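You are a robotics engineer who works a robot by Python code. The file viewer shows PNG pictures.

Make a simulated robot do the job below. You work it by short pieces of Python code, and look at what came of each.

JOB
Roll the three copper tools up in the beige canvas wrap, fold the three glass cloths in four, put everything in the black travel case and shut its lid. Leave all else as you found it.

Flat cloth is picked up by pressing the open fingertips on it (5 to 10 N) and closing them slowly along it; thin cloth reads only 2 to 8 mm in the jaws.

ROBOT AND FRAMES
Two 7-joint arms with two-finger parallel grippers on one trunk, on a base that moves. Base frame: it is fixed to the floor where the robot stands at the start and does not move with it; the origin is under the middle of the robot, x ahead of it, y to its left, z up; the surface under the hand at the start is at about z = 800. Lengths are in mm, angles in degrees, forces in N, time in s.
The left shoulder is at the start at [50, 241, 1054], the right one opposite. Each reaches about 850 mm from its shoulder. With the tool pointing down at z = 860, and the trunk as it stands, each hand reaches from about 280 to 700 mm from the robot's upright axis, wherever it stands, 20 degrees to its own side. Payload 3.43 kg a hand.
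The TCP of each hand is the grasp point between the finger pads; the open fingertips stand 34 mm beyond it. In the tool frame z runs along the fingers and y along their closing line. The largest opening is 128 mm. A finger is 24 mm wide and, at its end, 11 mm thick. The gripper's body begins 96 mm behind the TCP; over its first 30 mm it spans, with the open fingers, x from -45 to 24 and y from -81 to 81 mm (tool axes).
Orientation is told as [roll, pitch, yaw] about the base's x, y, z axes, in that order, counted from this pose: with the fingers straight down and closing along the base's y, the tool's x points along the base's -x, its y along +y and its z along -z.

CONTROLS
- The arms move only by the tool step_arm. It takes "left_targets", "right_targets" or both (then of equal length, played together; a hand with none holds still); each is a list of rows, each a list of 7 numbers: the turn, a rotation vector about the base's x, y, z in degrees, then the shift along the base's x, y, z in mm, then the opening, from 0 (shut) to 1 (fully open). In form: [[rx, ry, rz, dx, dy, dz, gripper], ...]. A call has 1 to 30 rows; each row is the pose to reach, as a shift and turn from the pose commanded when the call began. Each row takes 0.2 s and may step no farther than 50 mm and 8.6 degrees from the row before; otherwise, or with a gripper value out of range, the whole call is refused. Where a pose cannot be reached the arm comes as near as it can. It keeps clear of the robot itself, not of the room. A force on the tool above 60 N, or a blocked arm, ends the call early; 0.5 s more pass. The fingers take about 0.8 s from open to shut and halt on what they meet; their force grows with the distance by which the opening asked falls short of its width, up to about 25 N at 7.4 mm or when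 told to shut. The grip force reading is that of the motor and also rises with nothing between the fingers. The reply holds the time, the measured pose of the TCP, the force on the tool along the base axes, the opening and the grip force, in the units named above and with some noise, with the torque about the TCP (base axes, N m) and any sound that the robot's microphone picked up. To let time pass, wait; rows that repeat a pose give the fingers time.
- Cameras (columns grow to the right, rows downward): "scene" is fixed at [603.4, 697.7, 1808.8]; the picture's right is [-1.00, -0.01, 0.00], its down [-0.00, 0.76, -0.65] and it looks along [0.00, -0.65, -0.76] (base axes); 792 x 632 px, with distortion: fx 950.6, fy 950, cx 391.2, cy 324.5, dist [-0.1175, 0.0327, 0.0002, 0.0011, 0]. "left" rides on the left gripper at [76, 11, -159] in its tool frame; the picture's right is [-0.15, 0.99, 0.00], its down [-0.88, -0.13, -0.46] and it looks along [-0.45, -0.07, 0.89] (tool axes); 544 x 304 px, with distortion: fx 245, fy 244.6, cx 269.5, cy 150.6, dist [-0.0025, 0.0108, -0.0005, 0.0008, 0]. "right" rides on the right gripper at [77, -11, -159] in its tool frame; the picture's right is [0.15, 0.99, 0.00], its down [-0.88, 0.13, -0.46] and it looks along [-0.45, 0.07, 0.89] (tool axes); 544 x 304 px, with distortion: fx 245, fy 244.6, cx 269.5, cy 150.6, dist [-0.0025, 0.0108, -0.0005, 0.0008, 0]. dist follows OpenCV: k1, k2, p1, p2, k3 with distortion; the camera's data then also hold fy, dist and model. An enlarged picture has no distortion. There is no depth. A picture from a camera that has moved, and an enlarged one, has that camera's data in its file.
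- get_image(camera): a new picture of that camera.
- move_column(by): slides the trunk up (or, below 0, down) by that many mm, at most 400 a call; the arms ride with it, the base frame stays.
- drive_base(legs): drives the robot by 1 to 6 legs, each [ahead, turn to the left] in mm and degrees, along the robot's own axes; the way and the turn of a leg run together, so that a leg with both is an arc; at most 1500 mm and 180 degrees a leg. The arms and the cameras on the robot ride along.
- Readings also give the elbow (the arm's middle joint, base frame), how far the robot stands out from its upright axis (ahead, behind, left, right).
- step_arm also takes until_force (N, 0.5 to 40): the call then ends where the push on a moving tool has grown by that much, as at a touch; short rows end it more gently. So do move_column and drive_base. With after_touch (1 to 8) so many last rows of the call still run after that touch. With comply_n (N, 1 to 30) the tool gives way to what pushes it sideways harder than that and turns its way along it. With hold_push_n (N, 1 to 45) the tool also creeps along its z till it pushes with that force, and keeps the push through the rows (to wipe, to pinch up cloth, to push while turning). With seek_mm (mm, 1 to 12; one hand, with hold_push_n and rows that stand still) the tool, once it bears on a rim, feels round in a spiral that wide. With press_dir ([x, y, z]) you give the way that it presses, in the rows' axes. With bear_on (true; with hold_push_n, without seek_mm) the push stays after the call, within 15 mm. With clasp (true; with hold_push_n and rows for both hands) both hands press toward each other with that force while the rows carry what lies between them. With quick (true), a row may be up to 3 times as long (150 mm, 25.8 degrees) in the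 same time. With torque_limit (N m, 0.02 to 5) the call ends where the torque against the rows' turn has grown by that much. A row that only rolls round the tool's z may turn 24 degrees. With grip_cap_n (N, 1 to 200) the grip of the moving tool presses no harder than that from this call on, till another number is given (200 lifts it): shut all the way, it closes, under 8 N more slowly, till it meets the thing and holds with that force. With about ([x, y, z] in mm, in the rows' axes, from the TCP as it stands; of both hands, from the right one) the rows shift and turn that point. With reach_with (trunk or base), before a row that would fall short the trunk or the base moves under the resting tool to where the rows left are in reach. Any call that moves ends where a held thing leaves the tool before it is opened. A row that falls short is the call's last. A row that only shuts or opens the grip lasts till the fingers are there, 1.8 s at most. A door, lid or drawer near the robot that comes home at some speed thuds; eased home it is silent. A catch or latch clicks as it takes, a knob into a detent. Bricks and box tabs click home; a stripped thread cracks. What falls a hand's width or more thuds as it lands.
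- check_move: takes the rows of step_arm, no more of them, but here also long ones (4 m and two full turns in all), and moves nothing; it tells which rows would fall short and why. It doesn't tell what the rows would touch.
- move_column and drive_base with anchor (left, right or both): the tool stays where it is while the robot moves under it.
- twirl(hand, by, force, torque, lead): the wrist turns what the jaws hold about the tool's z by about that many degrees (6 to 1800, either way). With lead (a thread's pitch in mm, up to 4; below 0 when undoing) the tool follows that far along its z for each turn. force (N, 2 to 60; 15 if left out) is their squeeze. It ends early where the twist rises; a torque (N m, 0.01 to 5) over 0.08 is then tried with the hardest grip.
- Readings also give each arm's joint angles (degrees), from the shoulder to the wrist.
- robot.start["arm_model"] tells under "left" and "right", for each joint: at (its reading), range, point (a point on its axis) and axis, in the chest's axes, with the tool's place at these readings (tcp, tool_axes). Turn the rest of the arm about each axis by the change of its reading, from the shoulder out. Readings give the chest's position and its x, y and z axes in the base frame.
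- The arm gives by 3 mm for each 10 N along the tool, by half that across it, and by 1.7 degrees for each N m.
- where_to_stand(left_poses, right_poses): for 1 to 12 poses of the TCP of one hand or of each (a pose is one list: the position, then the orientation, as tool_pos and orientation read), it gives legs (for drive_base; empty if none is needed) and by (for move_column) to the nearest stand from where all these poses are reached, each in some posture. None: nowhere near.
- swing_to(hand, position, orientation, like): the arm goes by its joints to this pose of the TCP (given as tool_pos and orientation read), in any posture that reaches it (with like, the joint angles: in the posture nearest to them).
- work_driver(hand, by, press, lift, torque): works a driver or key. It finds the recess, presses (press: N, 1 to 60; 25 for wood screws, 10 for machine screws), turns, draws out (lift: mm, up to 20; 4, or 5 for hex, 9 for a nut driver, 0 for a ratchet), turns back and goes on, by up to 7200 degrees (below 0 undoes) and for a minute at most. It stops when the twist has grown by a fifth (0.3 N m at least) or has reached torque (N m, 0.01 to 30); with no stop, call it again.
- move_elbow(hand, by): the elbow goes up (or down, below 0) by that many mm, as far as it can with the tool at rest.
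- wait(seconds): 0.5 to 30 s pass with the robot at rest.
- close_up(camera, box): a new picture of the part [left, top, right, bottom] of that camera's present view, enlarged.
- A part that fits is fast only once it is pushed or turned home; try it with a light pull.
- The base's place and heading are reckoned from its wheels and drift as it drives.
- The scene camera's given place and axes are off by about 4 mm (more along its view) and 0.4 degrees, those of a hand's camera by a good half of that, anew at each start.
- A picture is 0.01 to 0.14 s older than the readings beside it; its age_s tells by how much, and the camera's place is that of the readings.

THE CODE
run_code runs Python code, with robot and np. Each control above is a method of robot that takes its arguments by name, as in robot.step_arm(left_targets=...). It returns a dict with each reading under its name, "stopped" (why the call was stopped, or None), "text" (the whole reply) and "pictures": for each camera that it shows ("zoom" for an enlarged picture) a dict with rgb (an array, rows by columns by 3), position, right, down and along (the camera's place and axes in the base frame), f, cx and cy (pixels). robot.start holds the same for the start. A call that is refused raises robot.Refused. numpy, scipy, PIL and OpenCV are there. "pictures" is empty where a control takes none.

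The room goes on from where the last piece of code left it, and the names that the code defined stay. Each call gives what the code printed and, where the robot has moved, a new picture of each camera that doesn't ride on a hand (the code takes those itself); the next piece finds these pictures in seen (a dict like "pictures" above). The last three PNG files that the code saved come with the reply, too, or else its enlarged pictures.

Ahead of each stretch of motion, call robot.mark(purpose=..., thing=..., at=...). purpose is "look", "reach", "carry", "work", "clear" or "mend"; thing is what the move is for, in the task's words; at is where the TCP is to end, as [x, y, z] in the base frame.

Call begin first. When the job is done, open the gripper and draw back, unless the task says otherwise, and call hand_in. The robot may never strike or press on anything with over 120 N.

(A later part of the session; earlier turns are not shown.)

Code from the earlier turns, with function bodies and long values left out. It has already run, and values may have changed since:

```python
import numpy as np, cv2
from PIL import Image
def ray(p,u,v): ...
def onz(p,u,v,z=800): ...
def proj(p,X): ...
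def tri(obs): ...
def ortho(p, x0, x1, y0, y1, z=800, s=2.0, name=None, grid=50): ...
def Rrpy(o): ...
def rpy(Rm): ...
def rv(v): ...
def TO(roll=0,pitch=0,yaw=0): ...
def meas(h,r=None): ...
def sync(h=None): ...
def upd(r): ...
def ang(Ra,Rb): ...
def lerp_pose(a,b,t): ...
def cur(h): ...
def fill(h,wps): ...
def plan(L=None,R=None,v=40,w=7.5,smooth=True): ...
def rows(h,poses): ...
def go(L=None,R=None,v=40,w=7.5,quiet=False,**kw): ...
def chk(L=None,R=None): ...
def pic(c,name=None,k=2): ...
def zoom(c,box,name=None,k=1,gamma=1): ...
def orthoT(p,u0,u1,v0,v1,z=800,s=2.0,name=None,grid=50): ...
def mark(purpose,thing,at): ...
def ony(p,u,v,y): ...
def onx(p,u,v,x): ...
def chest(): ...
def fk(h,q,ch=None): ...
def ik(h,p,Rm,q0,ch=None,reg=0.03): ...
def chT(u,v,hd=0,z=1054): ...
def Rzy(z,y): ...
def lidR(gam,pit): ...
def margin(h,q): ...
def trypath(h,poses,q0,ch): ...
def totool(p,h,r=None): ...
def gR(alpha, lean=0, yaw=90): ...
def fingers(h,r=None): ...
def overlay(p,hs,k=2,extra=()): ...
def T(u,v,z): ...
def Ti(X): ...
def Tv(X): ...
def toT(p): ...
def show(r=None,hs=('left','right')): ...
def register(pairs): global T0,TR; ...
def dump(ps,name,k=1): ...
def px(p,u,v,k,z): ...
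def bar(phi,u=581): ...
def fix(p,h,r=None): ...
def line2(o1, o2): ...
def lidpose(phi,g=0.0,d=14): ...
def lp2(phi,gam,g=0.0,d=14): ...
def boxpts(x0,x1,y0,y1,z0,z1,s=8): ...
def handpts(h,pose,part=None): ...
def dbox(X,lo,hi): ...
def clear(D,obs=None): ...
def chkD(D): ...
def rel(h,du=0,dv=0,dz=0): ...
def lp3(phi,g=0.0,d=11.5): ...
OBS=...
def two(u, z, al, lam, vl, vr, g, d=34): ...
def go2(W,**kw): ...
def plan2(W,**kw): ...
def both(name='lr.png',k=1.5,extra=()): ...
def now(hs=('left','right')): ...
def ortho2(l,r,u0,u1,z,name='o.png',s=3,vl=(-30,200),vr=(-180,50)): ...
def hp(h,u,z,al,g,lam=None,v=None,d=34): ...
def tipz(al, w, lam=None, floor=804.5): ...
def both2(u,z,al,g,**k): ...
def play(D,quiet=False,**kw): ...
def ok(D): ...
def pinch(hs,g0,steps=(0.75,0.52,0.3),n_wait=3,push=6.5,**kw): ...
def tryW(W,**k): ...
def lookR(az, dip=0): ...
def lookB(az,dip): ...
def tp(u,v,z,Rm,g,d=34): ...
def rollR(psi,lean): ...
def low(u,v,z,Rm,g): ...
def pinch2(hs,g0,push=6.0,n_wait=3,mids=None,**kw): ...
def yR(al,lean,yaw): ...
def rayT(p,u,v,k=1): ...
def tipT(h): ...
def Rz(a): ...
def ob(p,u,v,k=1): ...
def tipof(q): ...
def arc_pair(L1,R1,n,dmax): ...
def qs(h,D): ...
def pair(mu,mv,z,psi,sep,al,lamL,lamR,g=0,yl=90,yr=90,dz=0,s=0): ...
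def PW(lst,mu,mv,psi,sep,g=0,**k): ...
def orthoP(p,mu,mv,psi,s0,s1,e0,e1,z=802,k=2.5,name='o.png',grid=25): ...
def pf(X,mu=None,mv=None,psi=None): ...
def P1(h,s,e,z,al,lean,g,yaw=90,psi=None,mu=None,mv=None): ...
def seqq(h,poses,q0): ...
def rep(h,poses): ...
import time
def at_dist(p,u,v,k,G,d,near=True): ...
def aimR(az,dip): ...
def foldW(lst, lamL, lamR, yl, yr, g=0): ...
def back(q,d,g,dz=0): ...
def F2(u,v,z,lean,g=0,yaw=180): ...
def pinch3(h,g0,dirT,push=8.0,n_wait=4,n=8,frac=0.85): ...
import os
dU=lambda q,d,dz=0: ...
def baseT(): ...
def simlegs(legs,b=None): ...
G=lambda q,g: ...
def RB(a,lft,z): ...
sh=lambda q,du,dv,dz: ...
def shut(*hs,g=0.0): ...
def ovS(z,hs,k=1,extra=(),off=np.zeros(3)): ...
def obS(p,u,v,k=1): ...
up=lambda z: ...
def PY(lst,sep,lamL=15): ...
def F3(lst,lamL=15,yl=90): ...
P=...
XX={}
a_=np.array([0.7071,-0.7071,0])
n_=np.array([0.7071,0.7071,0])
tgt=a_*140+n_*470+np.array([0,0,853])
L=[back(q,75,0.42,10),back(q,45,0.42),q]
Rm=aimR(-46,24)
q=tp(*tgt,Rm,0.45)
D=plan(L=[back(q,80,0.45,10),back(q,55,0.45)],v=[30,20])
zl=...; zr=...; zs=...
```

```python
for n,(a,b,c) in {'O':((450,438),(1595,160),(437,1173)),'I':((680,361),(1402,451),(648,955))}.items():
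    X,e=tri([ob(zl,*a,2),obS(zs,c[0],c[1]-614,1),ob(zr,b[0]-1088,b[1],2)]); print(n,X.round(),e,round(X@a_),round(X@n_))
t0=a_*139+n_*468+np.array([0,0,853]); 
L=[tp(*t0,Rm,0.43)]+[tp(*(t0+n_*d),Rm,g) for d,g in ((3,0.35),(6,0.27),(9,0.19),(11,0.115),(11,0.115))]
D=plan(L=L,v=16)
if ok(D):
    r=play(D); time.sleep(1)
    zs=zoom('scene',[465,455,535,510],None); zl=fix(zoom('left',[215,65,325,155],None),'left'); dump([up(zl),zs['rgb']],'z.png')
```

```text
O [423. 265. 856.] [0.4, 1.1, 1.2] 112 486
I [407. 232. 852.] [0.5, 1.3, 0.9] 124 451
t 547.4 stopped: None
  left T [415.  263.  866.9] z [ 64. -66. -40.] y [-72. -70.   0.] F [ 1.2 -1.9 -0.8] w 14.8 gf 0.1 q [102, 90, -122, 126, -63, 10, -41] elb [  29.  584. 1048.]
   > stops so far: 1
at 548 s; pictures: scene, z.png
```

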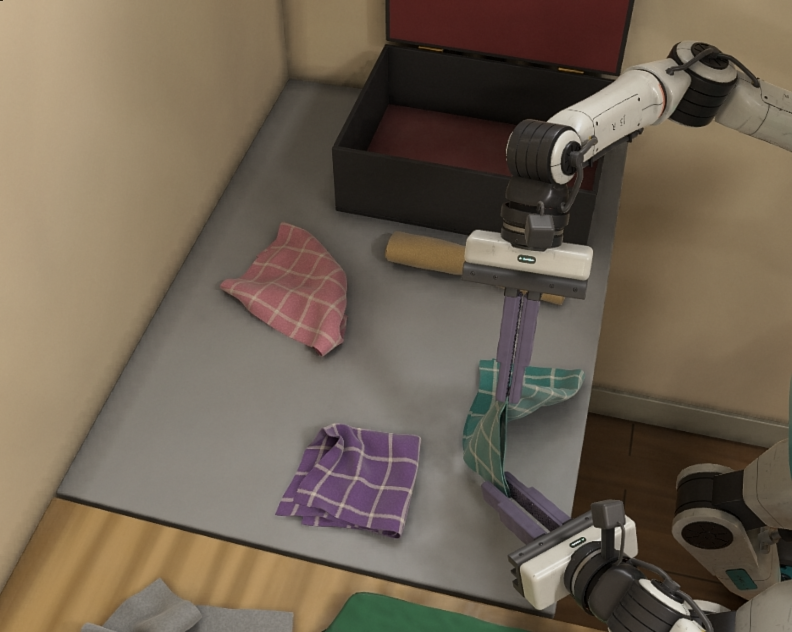

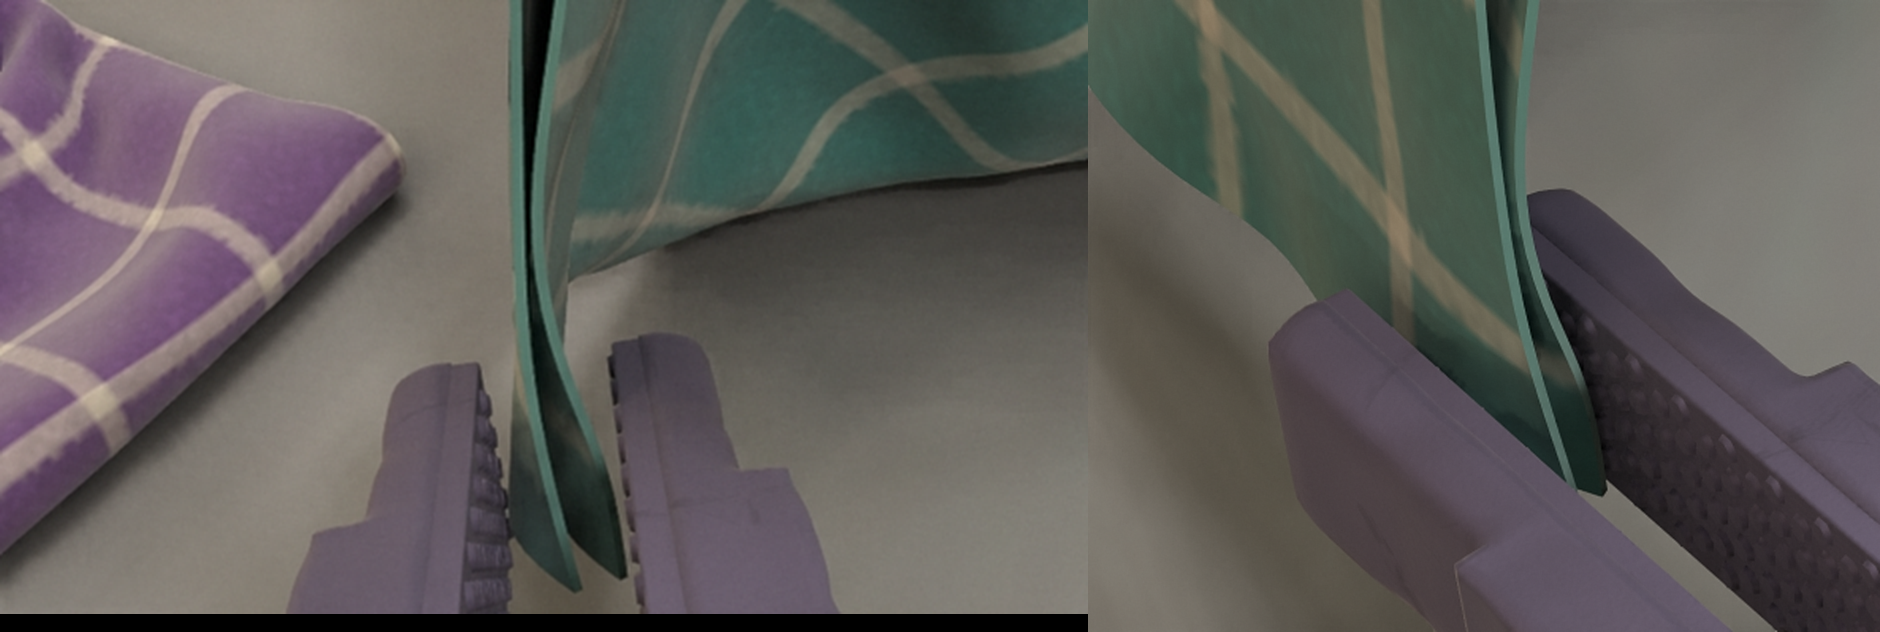

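```python
r=shut('left'); print(np.linalg.norm(tipT('left')-tipT('right')))
PSI,MU,MV=90,0,272
def PU(lst,sep,ll=15,lr=50,mv=None): return [pair(u,MV if mv is None else mv,z,PSI,sep,al,ll,lr,0,yl=90,yr=-90) for u,z,al in lst]
(L1,R1),=PU([(400,1108,8)],122)
D=arc_pair(L1,R1,14,3); print(ok(D)); clear(D); qs('left',D); qs('right',D)
W=PU([(400,1108,8),(335,1095,0),(325,1040,-3),(365,1000,-5),(435,955,-5),(515,920,0),(586,905,12),(540,912,14),(490,905,16),(440,875,18),(405,840,20),(390,820,22)],122)
rep('left',[w[0] for w in W]); rep('right',[w[1] for w in W])
```

```text
t 548.5 stopped: None
  left T [414.8 263.2 866.8] z [ 64. -66. -40.] y [-72. -70.   0.] F [ 1.1 -1.5 -0.8] w 2.8 gf 25.0 q [102, 90, -122, 126, -63, 10, -41] elb [  29.  584. 1048.]
   > stops so far: 1
119.52187509753186
True
14 rows {'hands': (99.4, 4), 'lf-table': (58.0, 0), 'lb-shirts': (44.3, 0)}
left 0.0 6.1 [136.  55. -98.  80. -58. 109. -56.] [ 144.  514. 1193.]
right 0.0 24.9 [112.  12. -77.  81. -62.  60. -21.] [ 280. -260. 1172.]
   l [ 400.  333. 1108.] 0.0 7 [137, 55, -99, 80, -57, 108, -56] [ 142.  514. 1195.]
   l [ 335.  333. 1095.] 0.0 3 [144, 59, -106, 88, -49, 112, -50] [ 116.  529. 1193.]
   l [ 325.  333. 1040.] 0.0 5 [141, 64, -108, 97, -50, 108, -49] [ 109.  544. 1168.]
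   l [ 365.  333. 1000.] 0.0 10 [134, 61, -111, 92, -53, 103, -54] [ 134.  533. 1165.]
   l [435. 333. 955.] 0.0 15 [124, 52, -113, 78, -56, 97, -63] [ 180.  506. 1162.]
   l [515. 333. 920.] 0.0 22 [116, 44, -113, 62, -57, 90, -73] [ 224.  471. 1150.]
   l [586. 333. 905.] 0.0 31 [112, 41, -111, 58, -61, 78, -78] [ 237.  460. 1138.]
   l [540. 333. 912.] 0.0 34 [117, 52, -113, 77, -65, 75, -70] [ 194.  503. 1143.]
   l [490. 333. 905.] 0.0 33 [121, 62, -114, 94, -70, 72, -63] [ 150.  537. 1132.]
   l [440. 333. 875.] 0.0 32 [123, 73, -115, 110, -77, 69, -57] [ 105.  563. 1107.]
   l [405. 333. 840.] 0.0 24 [121, 81, -118, 120, -85, 65, -54] [  70.  576. 1082.]
   l [390. 333. 820.] 0.0 19 [120, 85, -119, 125, -90, 62, -52] [  50.  581. 1067.]
   r [ 400.  211. 1108.] 0.0 29 [112, 12, -77, 81, -62, 60, -21] [ 280. -259. 1172.]
   r [ 335.  211. 1095.] 0.0 37 [112, 15, -77, 92, -60, 58, -9] [ 276. -275. 1173.]
   r [ 325.  211. 1040.] 0.0 39 [107, 17, -81, 98, -63, 52, -7] [ 283. -285. 1147.]
   r [ 365.  211. 1000.] 0.0 39 [101, 16, -82, 92, -62, 53, -15] [ 293. -278. 1115.]
   r [435. 211. 955.] 0.0 34 [94, 11, -82, 76, -61, 56, -30] [ 303. -253. 1079.]
   r [515. 211. 920.] 0.0 26 [90, 3, -81, 54, -61, 60, -48] [ 307. -210. 1057.]
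   r [586. 211. 905.] 0.0 18 [89, -5, -79, 36, -62, 58, -66] [ 305. -168. 1051.]
   r [540. 211. 912.] 0.0 25 [90, 6, -84, 61, -68, 49, -51] [ 307. -226. 1055.]
   r [490. 211. 905.] 0.0 33 [92, 13, -89, 80, -76, 41, -37] [ 302. -262. 1064.]
   r [440. 211. 875.] 0.0 38 [92, 17, -95, 94, -90, 33, -21] [ 298. -282. 1065.]
   r [405. 211. 840.] 0.0 40 [88, 18, -98, 103, -109, 31, -5] [ 296. -290. 1044.]
   r [390. 211. 820.] 0.0 38 [84, 19, -97, 106, -121, 32, 1] [ 294. -292. 1021.]
at 549 s; pictures: scene
```

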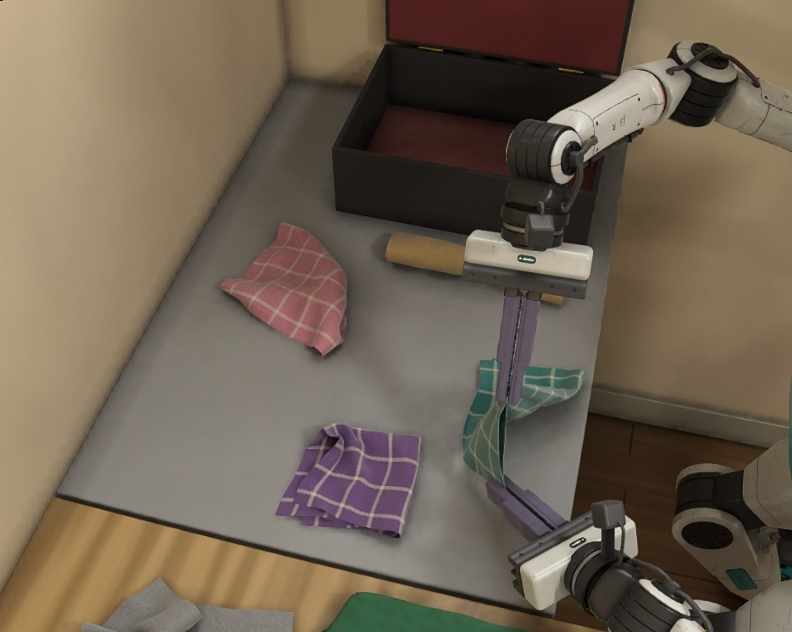

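```python
MV=266
(L1,R1),=PU([(350,1103,14)],122,ll=17)
D=arc_pair(L1,R1,15,3)
if ok(D):
    mark('work','teal glass cloth, spread for the second fold',L1[0]); r=play(D); time.sleep(3)
    l,r_=both('lr.png',k=2)
```

```text
! right off by 3.6 [-1.3  2.8  1.8] 1.2 deg
t 552.0 stopped: None
  left T [ 341.3  335.  1134.4] z [ 23. -30. -93.] y [-97.   1. -24.] F [ 1.1 -9.1 -2.6] w 2.8 gf 25.1 q [136, 66, -90, 98, -57, 106, -48] elb [ 106.  547. 1160.]
  right T [ 343.4  181.7 1126. ] z [ 15.  78. -61.] y [97.  1. 24.] F [ 0.2 13.2  1.5] w 2.4 gf 24.6 q [114, 18, -78, 98, -70, 53, -10] elb [ 268. -287. 1183.]
   > stops so far: 1
at 554 s; pictures: scene
```

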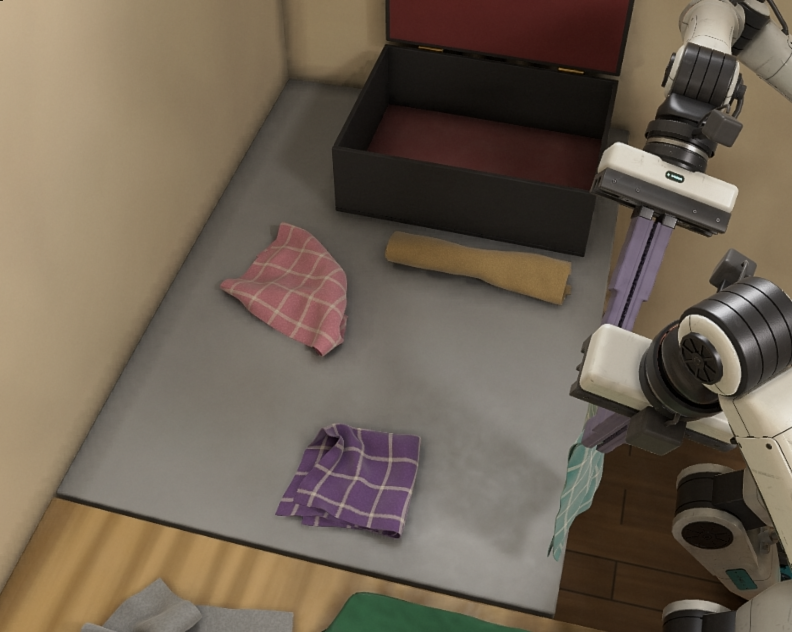

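View /workdir/runs/start0/lr.png

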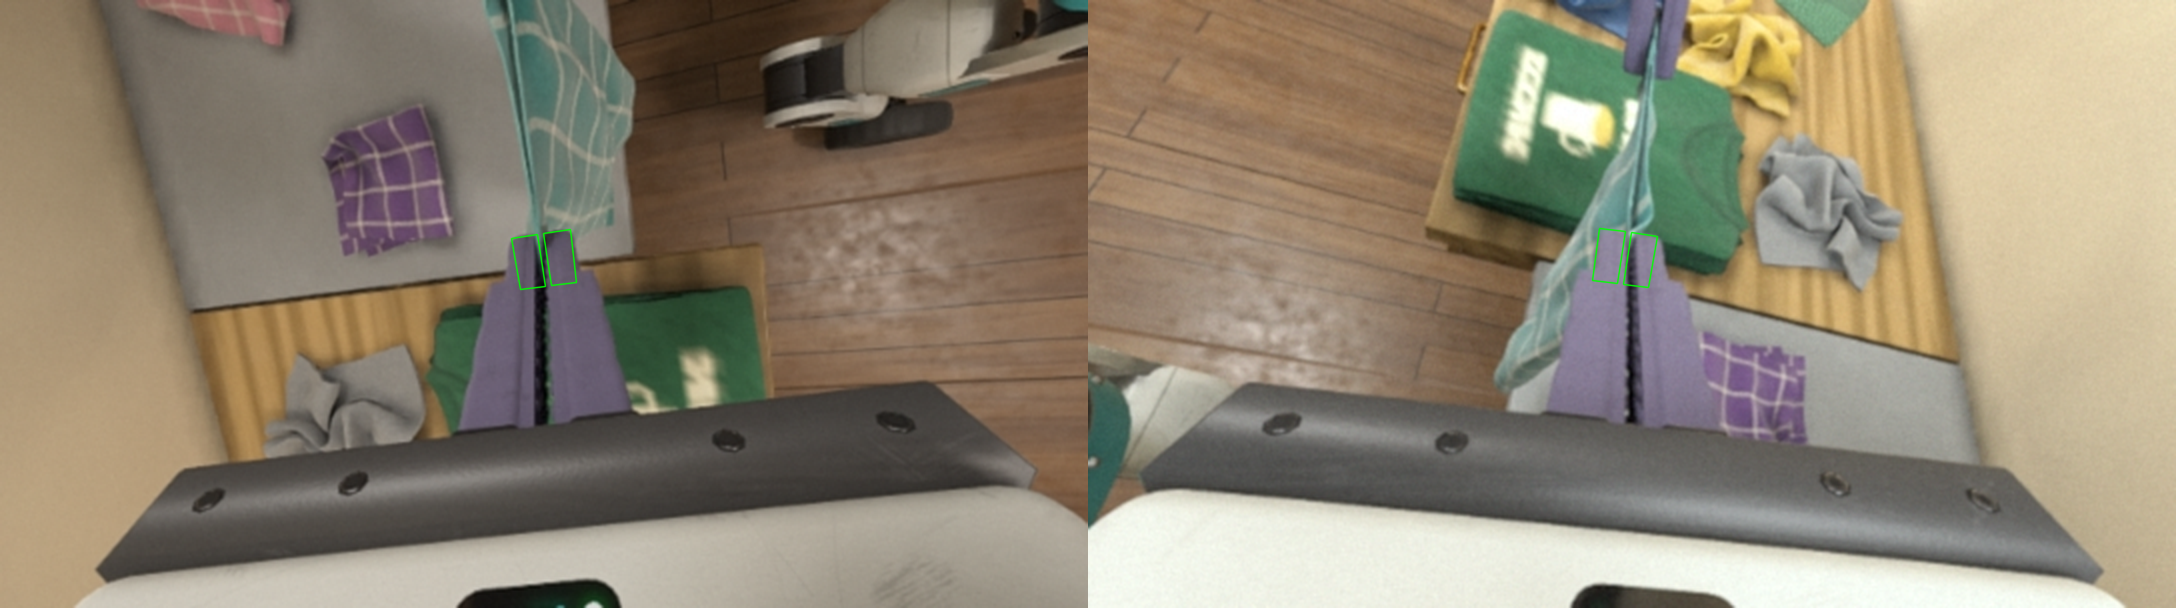

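```python
W=PU([(305,1088,12),(300,1035,8),(345,1005,3),(430,958,0),(510,922,4),(582,905,12)],114,ll=17)
D=plan2(W,v=[22,20,22,26,26,22]); print(ok(D)); clear(D)
if ok(D):
    mark('work','teal glass cloth, lay the strip',W[-1][0][0]); r=play(D); time.sleep(2)
    l,r_=both('lr.png',k=2)
    orthoT(l,320,600,150,380,803,3,'/tmp/o1.png',25); orthoT(r_,320,600,150,380,803,3,'/tmp/o2.png',25)
    dump([np.array(Image.open('/tmp/o1.png')),np.array(Image.open('/tmp/o2.png'))],'o.png')
```

```text
True
21 rows {'hands': (95.0, 20)}
t 558.8 stopped: None
  left T [574.8 332.2 936.3] z [ 20. -30. -93.] y [-98.   0. -21.] F [ 0.3 -4.2 -1.5] w 2.8 gf 24.6 q [107, 43, -101, 59, -66, 80, -76] elb [ 238.  467. 1120.]
  right T [578.  183.3 926.6] z [ 13.  77. -62.] y [98.  1. 21.] F [-0.3  5.   1. ] w 2.4 gf 24.3 q [88, -4, -78, 38, -64, 58, -66] elb [ 305. -174. 1047.]
   > stops so far: 1
at 559 s; pictures: scene, o1.png, o2.png, o.png
```

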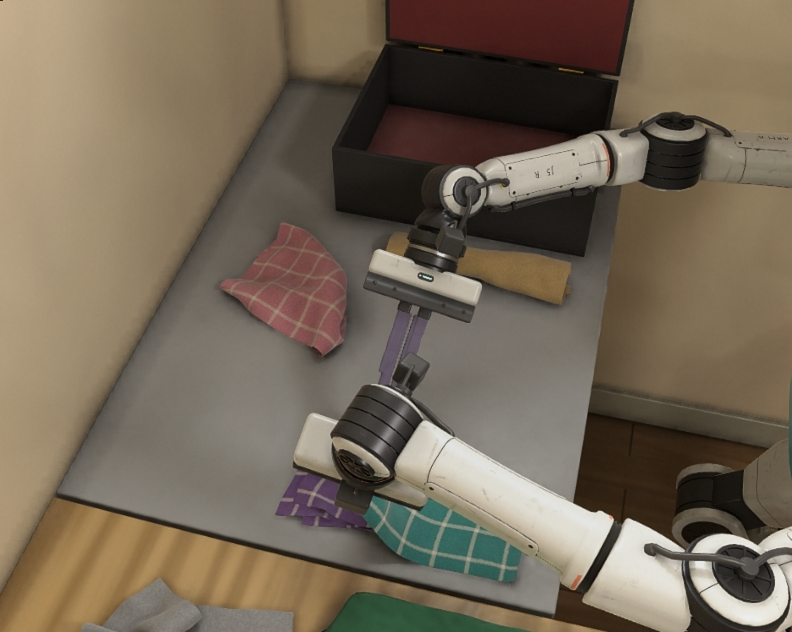

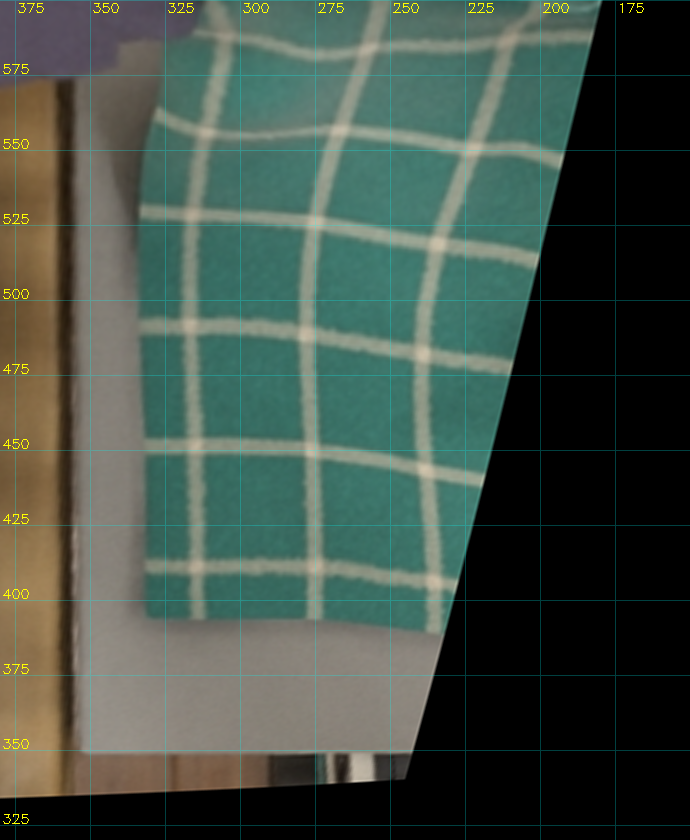

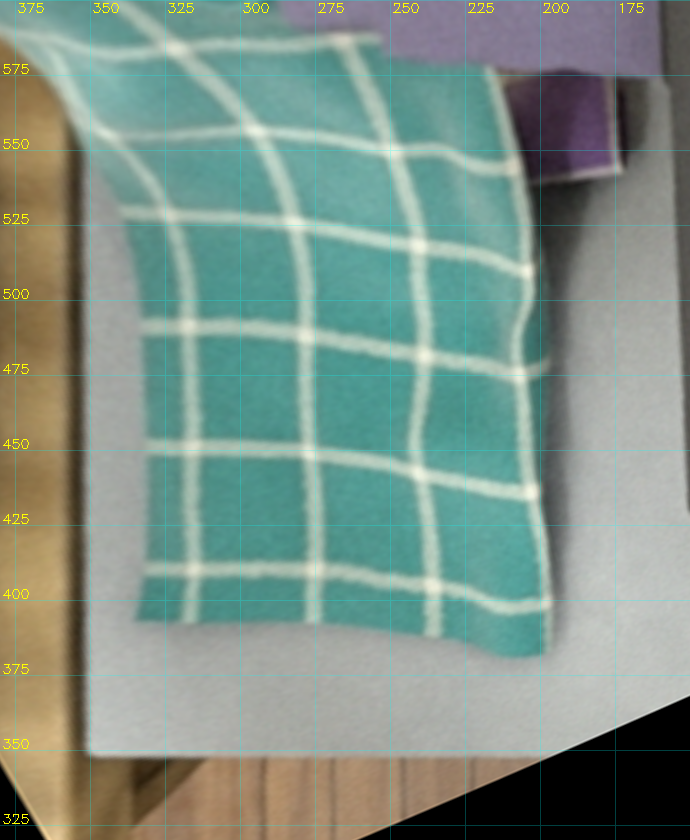

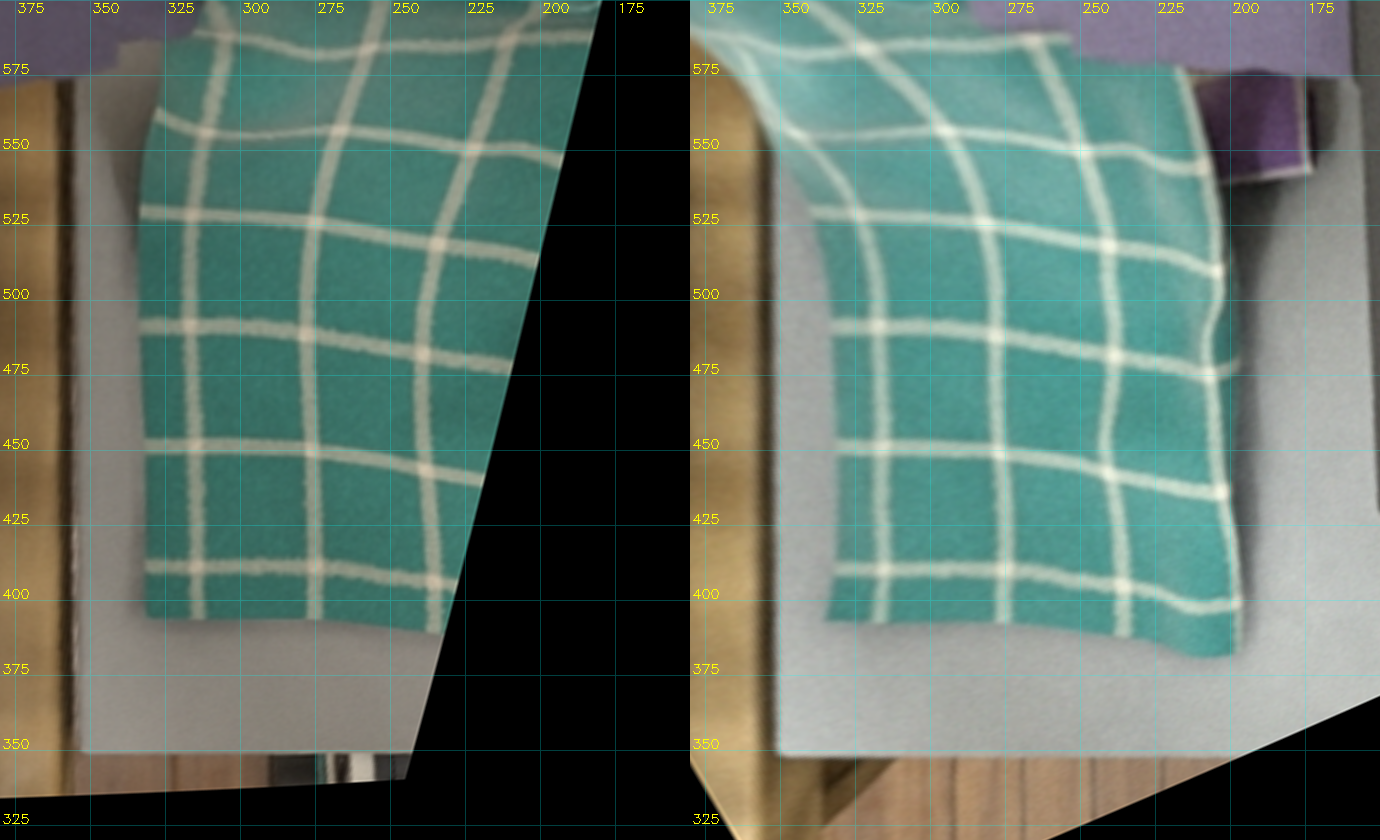

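View /workdir/runs/start0/lr.png

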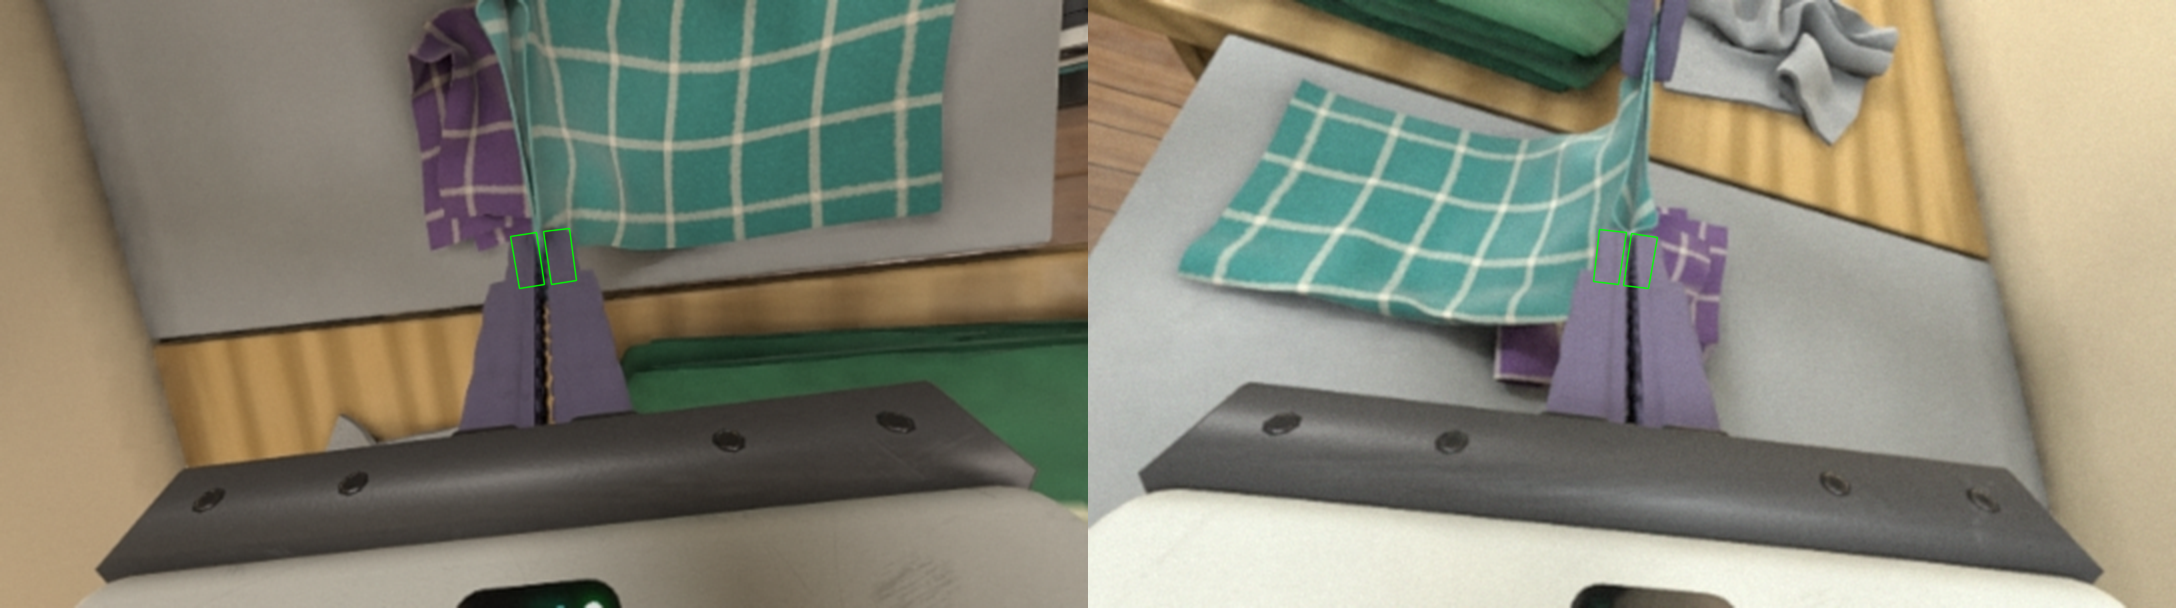

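```python
zs=zoom('scene',[400,510,540,600],'z1.png',1.5)
zr=zoom('right',[30,25,230,160],'z2.png',2.5)
```

```text
at 559 s; pictures: z1.png, z2.png
```

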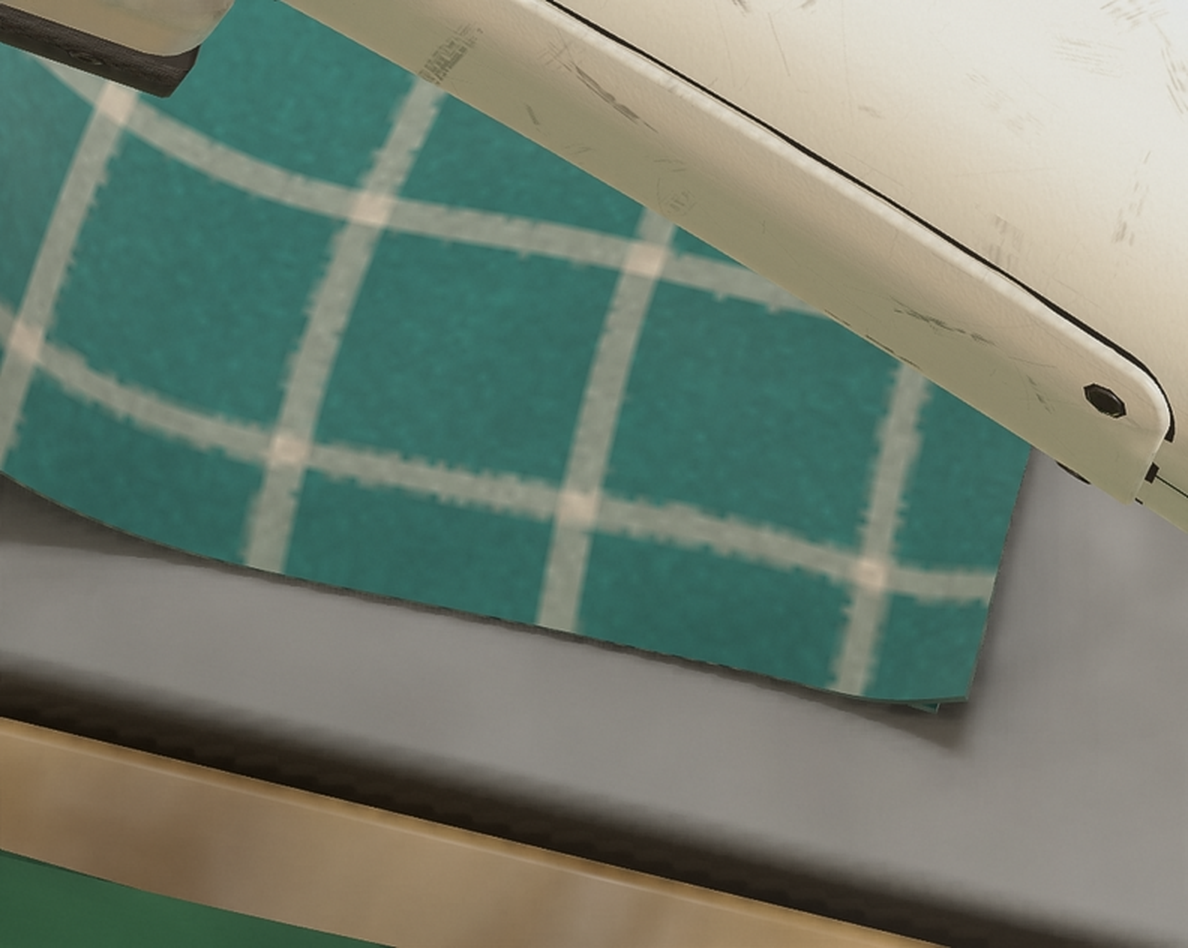

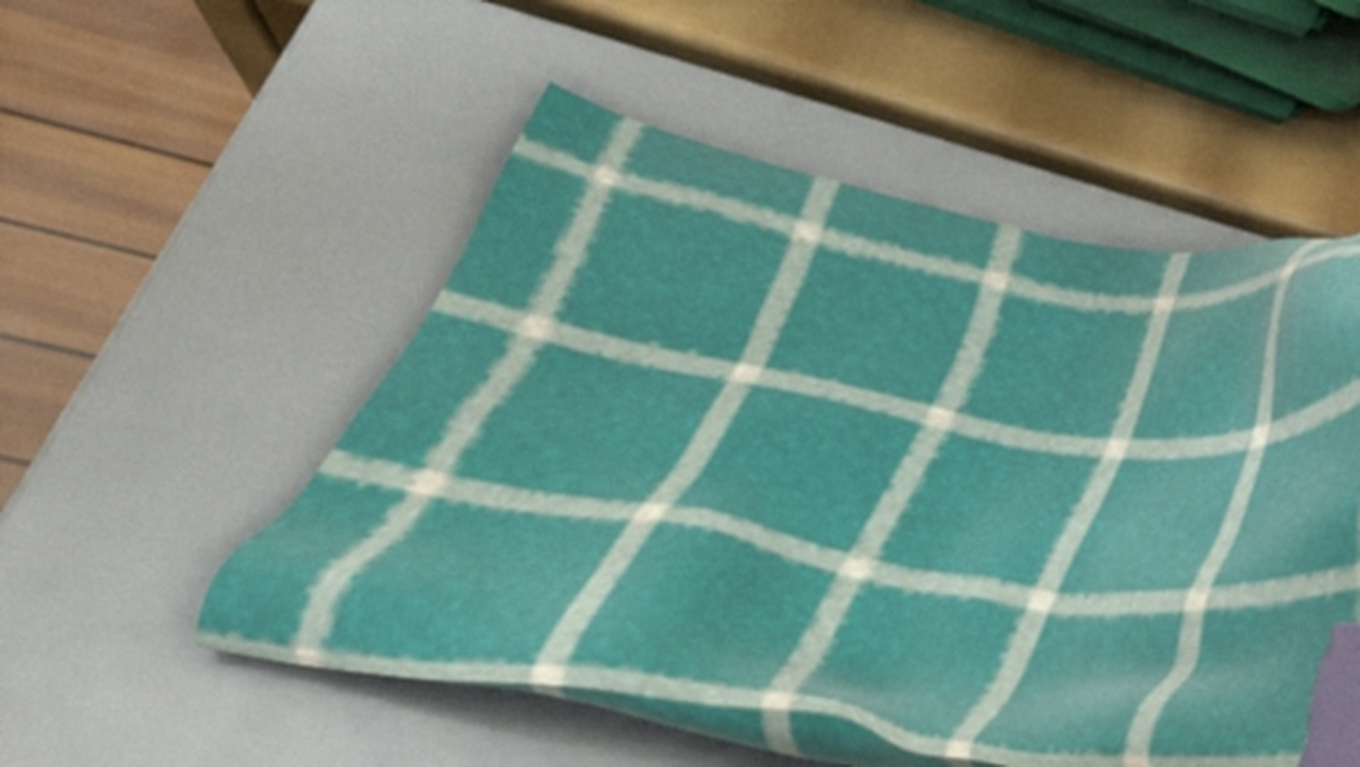

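```python
def F4(lst,ll=17,lr=50): return [(tp(a,b,c,gR(al,ll,90),0),tp(d,e,f,gR(al,-lr,-90),0)) for a,b,c,d,e,f,al in lst]
lst=[(546,322,914,536,209,916,14),(505,322,903,491,209,908,17),(465,322,874,447,209,880,21),(438,322,842,418,210,848,25),(425,322,820,404,210,824,28)]
W=F4(lst); D=plan2(W,v=22); print(ok(D)); clear(D)
if ok(D):
    mark('work','teal glass cloth, second fold',W[-1][0][0]); r=play(D); time.sleep(1.5)
    l,r_=both('lr.png',k=2)
    orthoT(l,340,580,150,380,808,3,'/tmp/o1.png',25); orthoT(r_,340,580,150,380,808,3,'/tmp/o2.png',25)
    dump([np.array(Image.open('/tmp/o1.png')),np.array(Image.open('/tmp/o2.png'))],'o.png')
    os.remove('/tmp/o1.png'); os.remove('/tmp/o2.png')
```

```text
True
14 rows {'hands': (94.4, 2), 'lf-shirts': (23.7, 13), 'lf-table': (11.7, 13), 'rf-table': (10.7, 13), 'lb-shirts': (40.5, 13), 'rb-table': (58.7, 13)}
t 562.1 stopped: None
  left T [409.9 331.8 848.7] z [ 45. -30. -84.] y [-88.   0. -47.] F [ 0.3 -1.8  0.2] w 2.8 gf 24.5 q [106, 83, -108, 123, -94, 55, -53] elb [  62.  579. 1064.]
  right T [394.7 184.4 843.9] z [ 29.  77. -57.] y [89.  0. 46.] F [-0.   3.7 -0.5] w 2.4 gf 25.4 q [85, 18, -99, 106, -128, 31, 4] elb [ 294. -292. 1027.]
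   > stops so far: 1
at 562 s; pictures: scene, o.png
```

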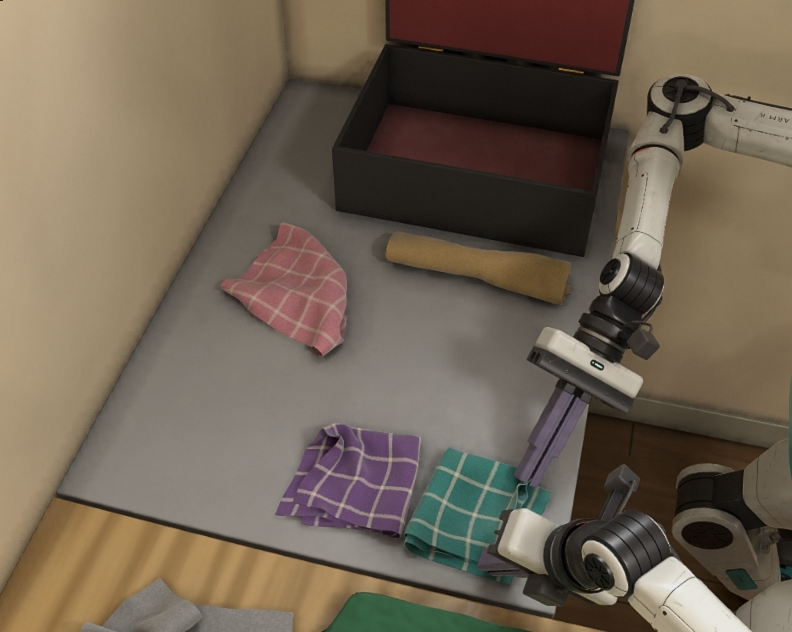

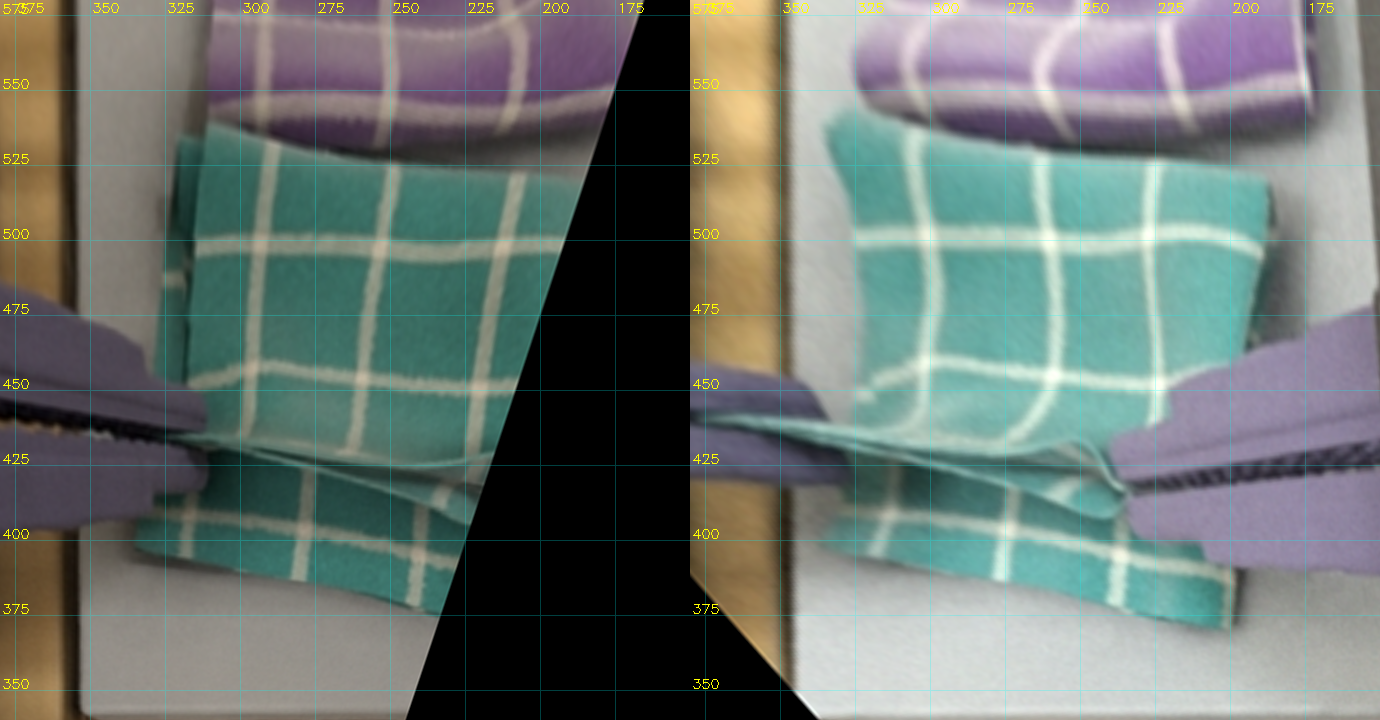

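View /workdir/runs/start0/lr.png

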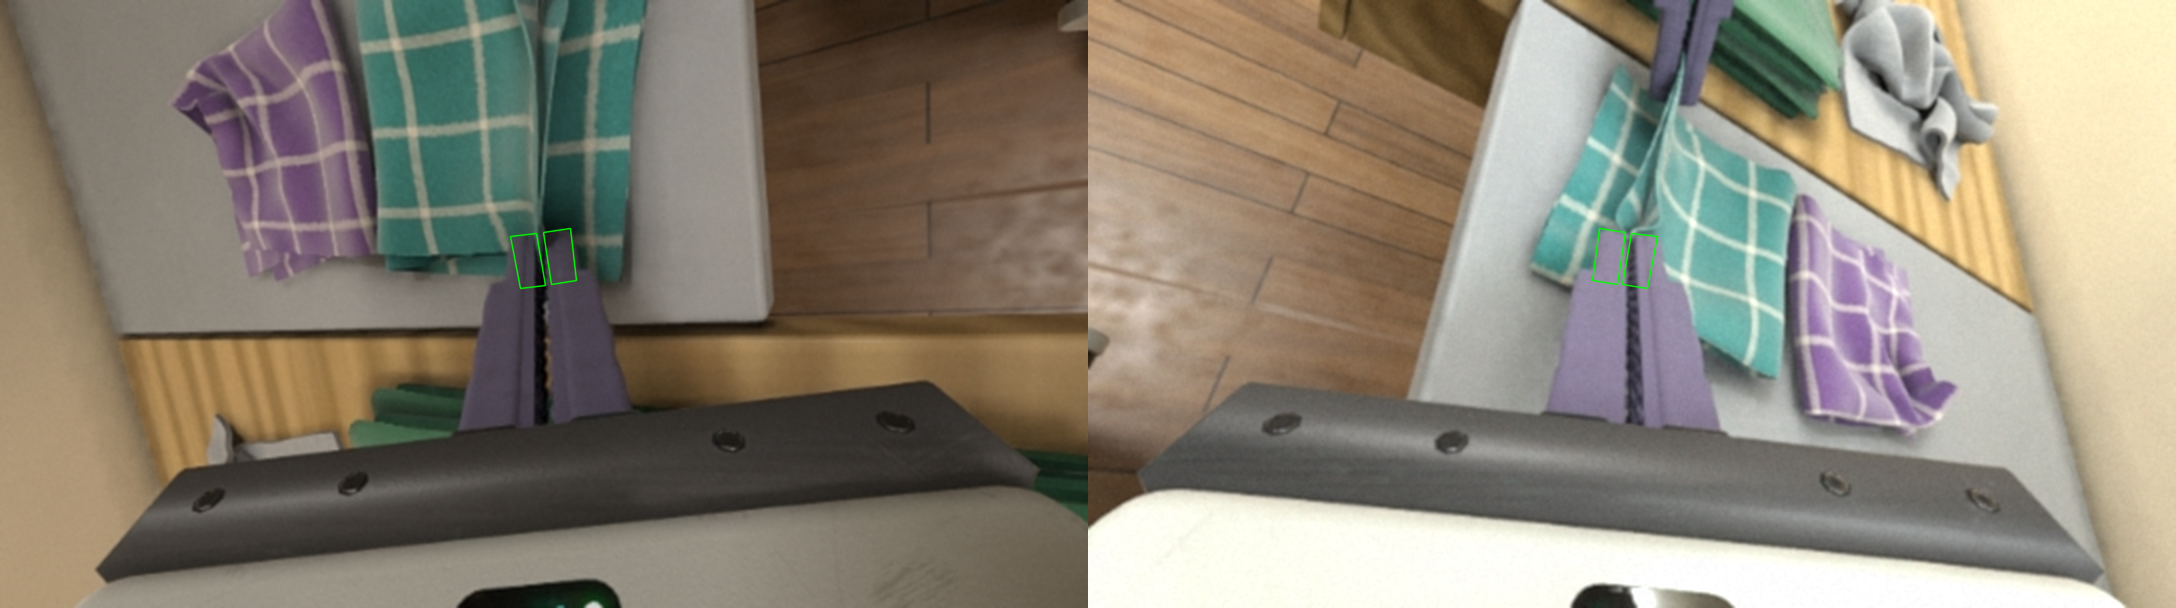

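```python
(l1,r1),=F4([(422,332,818,394,221,823,29)])
r=play(plan([l1],[r1],v=7),quiet=True)
L=[G(l1,0.08),G(l1,0.16),G(l1,0.16),back(l1,14,0.16),back(l1,40,0.16,5),sh(back(l1,85,0.2),20,-10,40)]
R=[G(r1,0.08),G(r1,0.16),G(r1,0.16),sh(back(r1,12,0.16),-4,0,2),sh(back(r1,40,0.16),-5,0,10),sh(back(r1,85,0.2),20,0,45)]
D=plan(L,R,v=[30,30,30,25,25,35]); clear(D)
if ok(D):
    mark('clear','teal glass cloth',L[-1][0]); r=play(D); time.sleep(1.5)
    l,r_=both('lr.png',k=2)
    orthoT(l,340,580,150,380,808,3,'/tmp/o1.png',25); orthoT(r_,340,580,150,380,808,3,'/tmp/o2.png',25)
    dump([np.array(Image.open('/tmp/o1.png')),np.array(Image.open('/tmp/o2.png'))],'o.png')
    os.remove('/tmp/o1.png'); os.remove('/tmp/o2.png')
    zs=zoom('scene',[200,205,370,375],'z1.png',1.4)
```

```text
9 rows {'hands': (94.8, 0), 'lf-table': (4.6, 1), 'lf-shirts': (11.7, 3), 'lb-shirts': (36.6, 2), 'rf-table': (4.7, 2)}
t 566.1 stopped: None
  left T [386.8 357.1 958.3] z [ 47. -30. -83.] y [-87.   0. -49.] F [1.2 1.3 1.8] w 25.8 gf 0.1 q [116, 88, -95, 122, -81, 73, -58] elb [  35.  582. 1066.]
  right T [377.4 129.8 935.4] z [ 31.  77. -56.] y [87.  1. 49.] F [-0.1  3.2 -0.7] w 25.9 gf 0.0 q [98, 30, -96, 118, -113, 34, -1] elb [ 271. -349. 1091.]
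   > stops so far: 1
at 566 s; pictures: scene, o.png, z1.png
```

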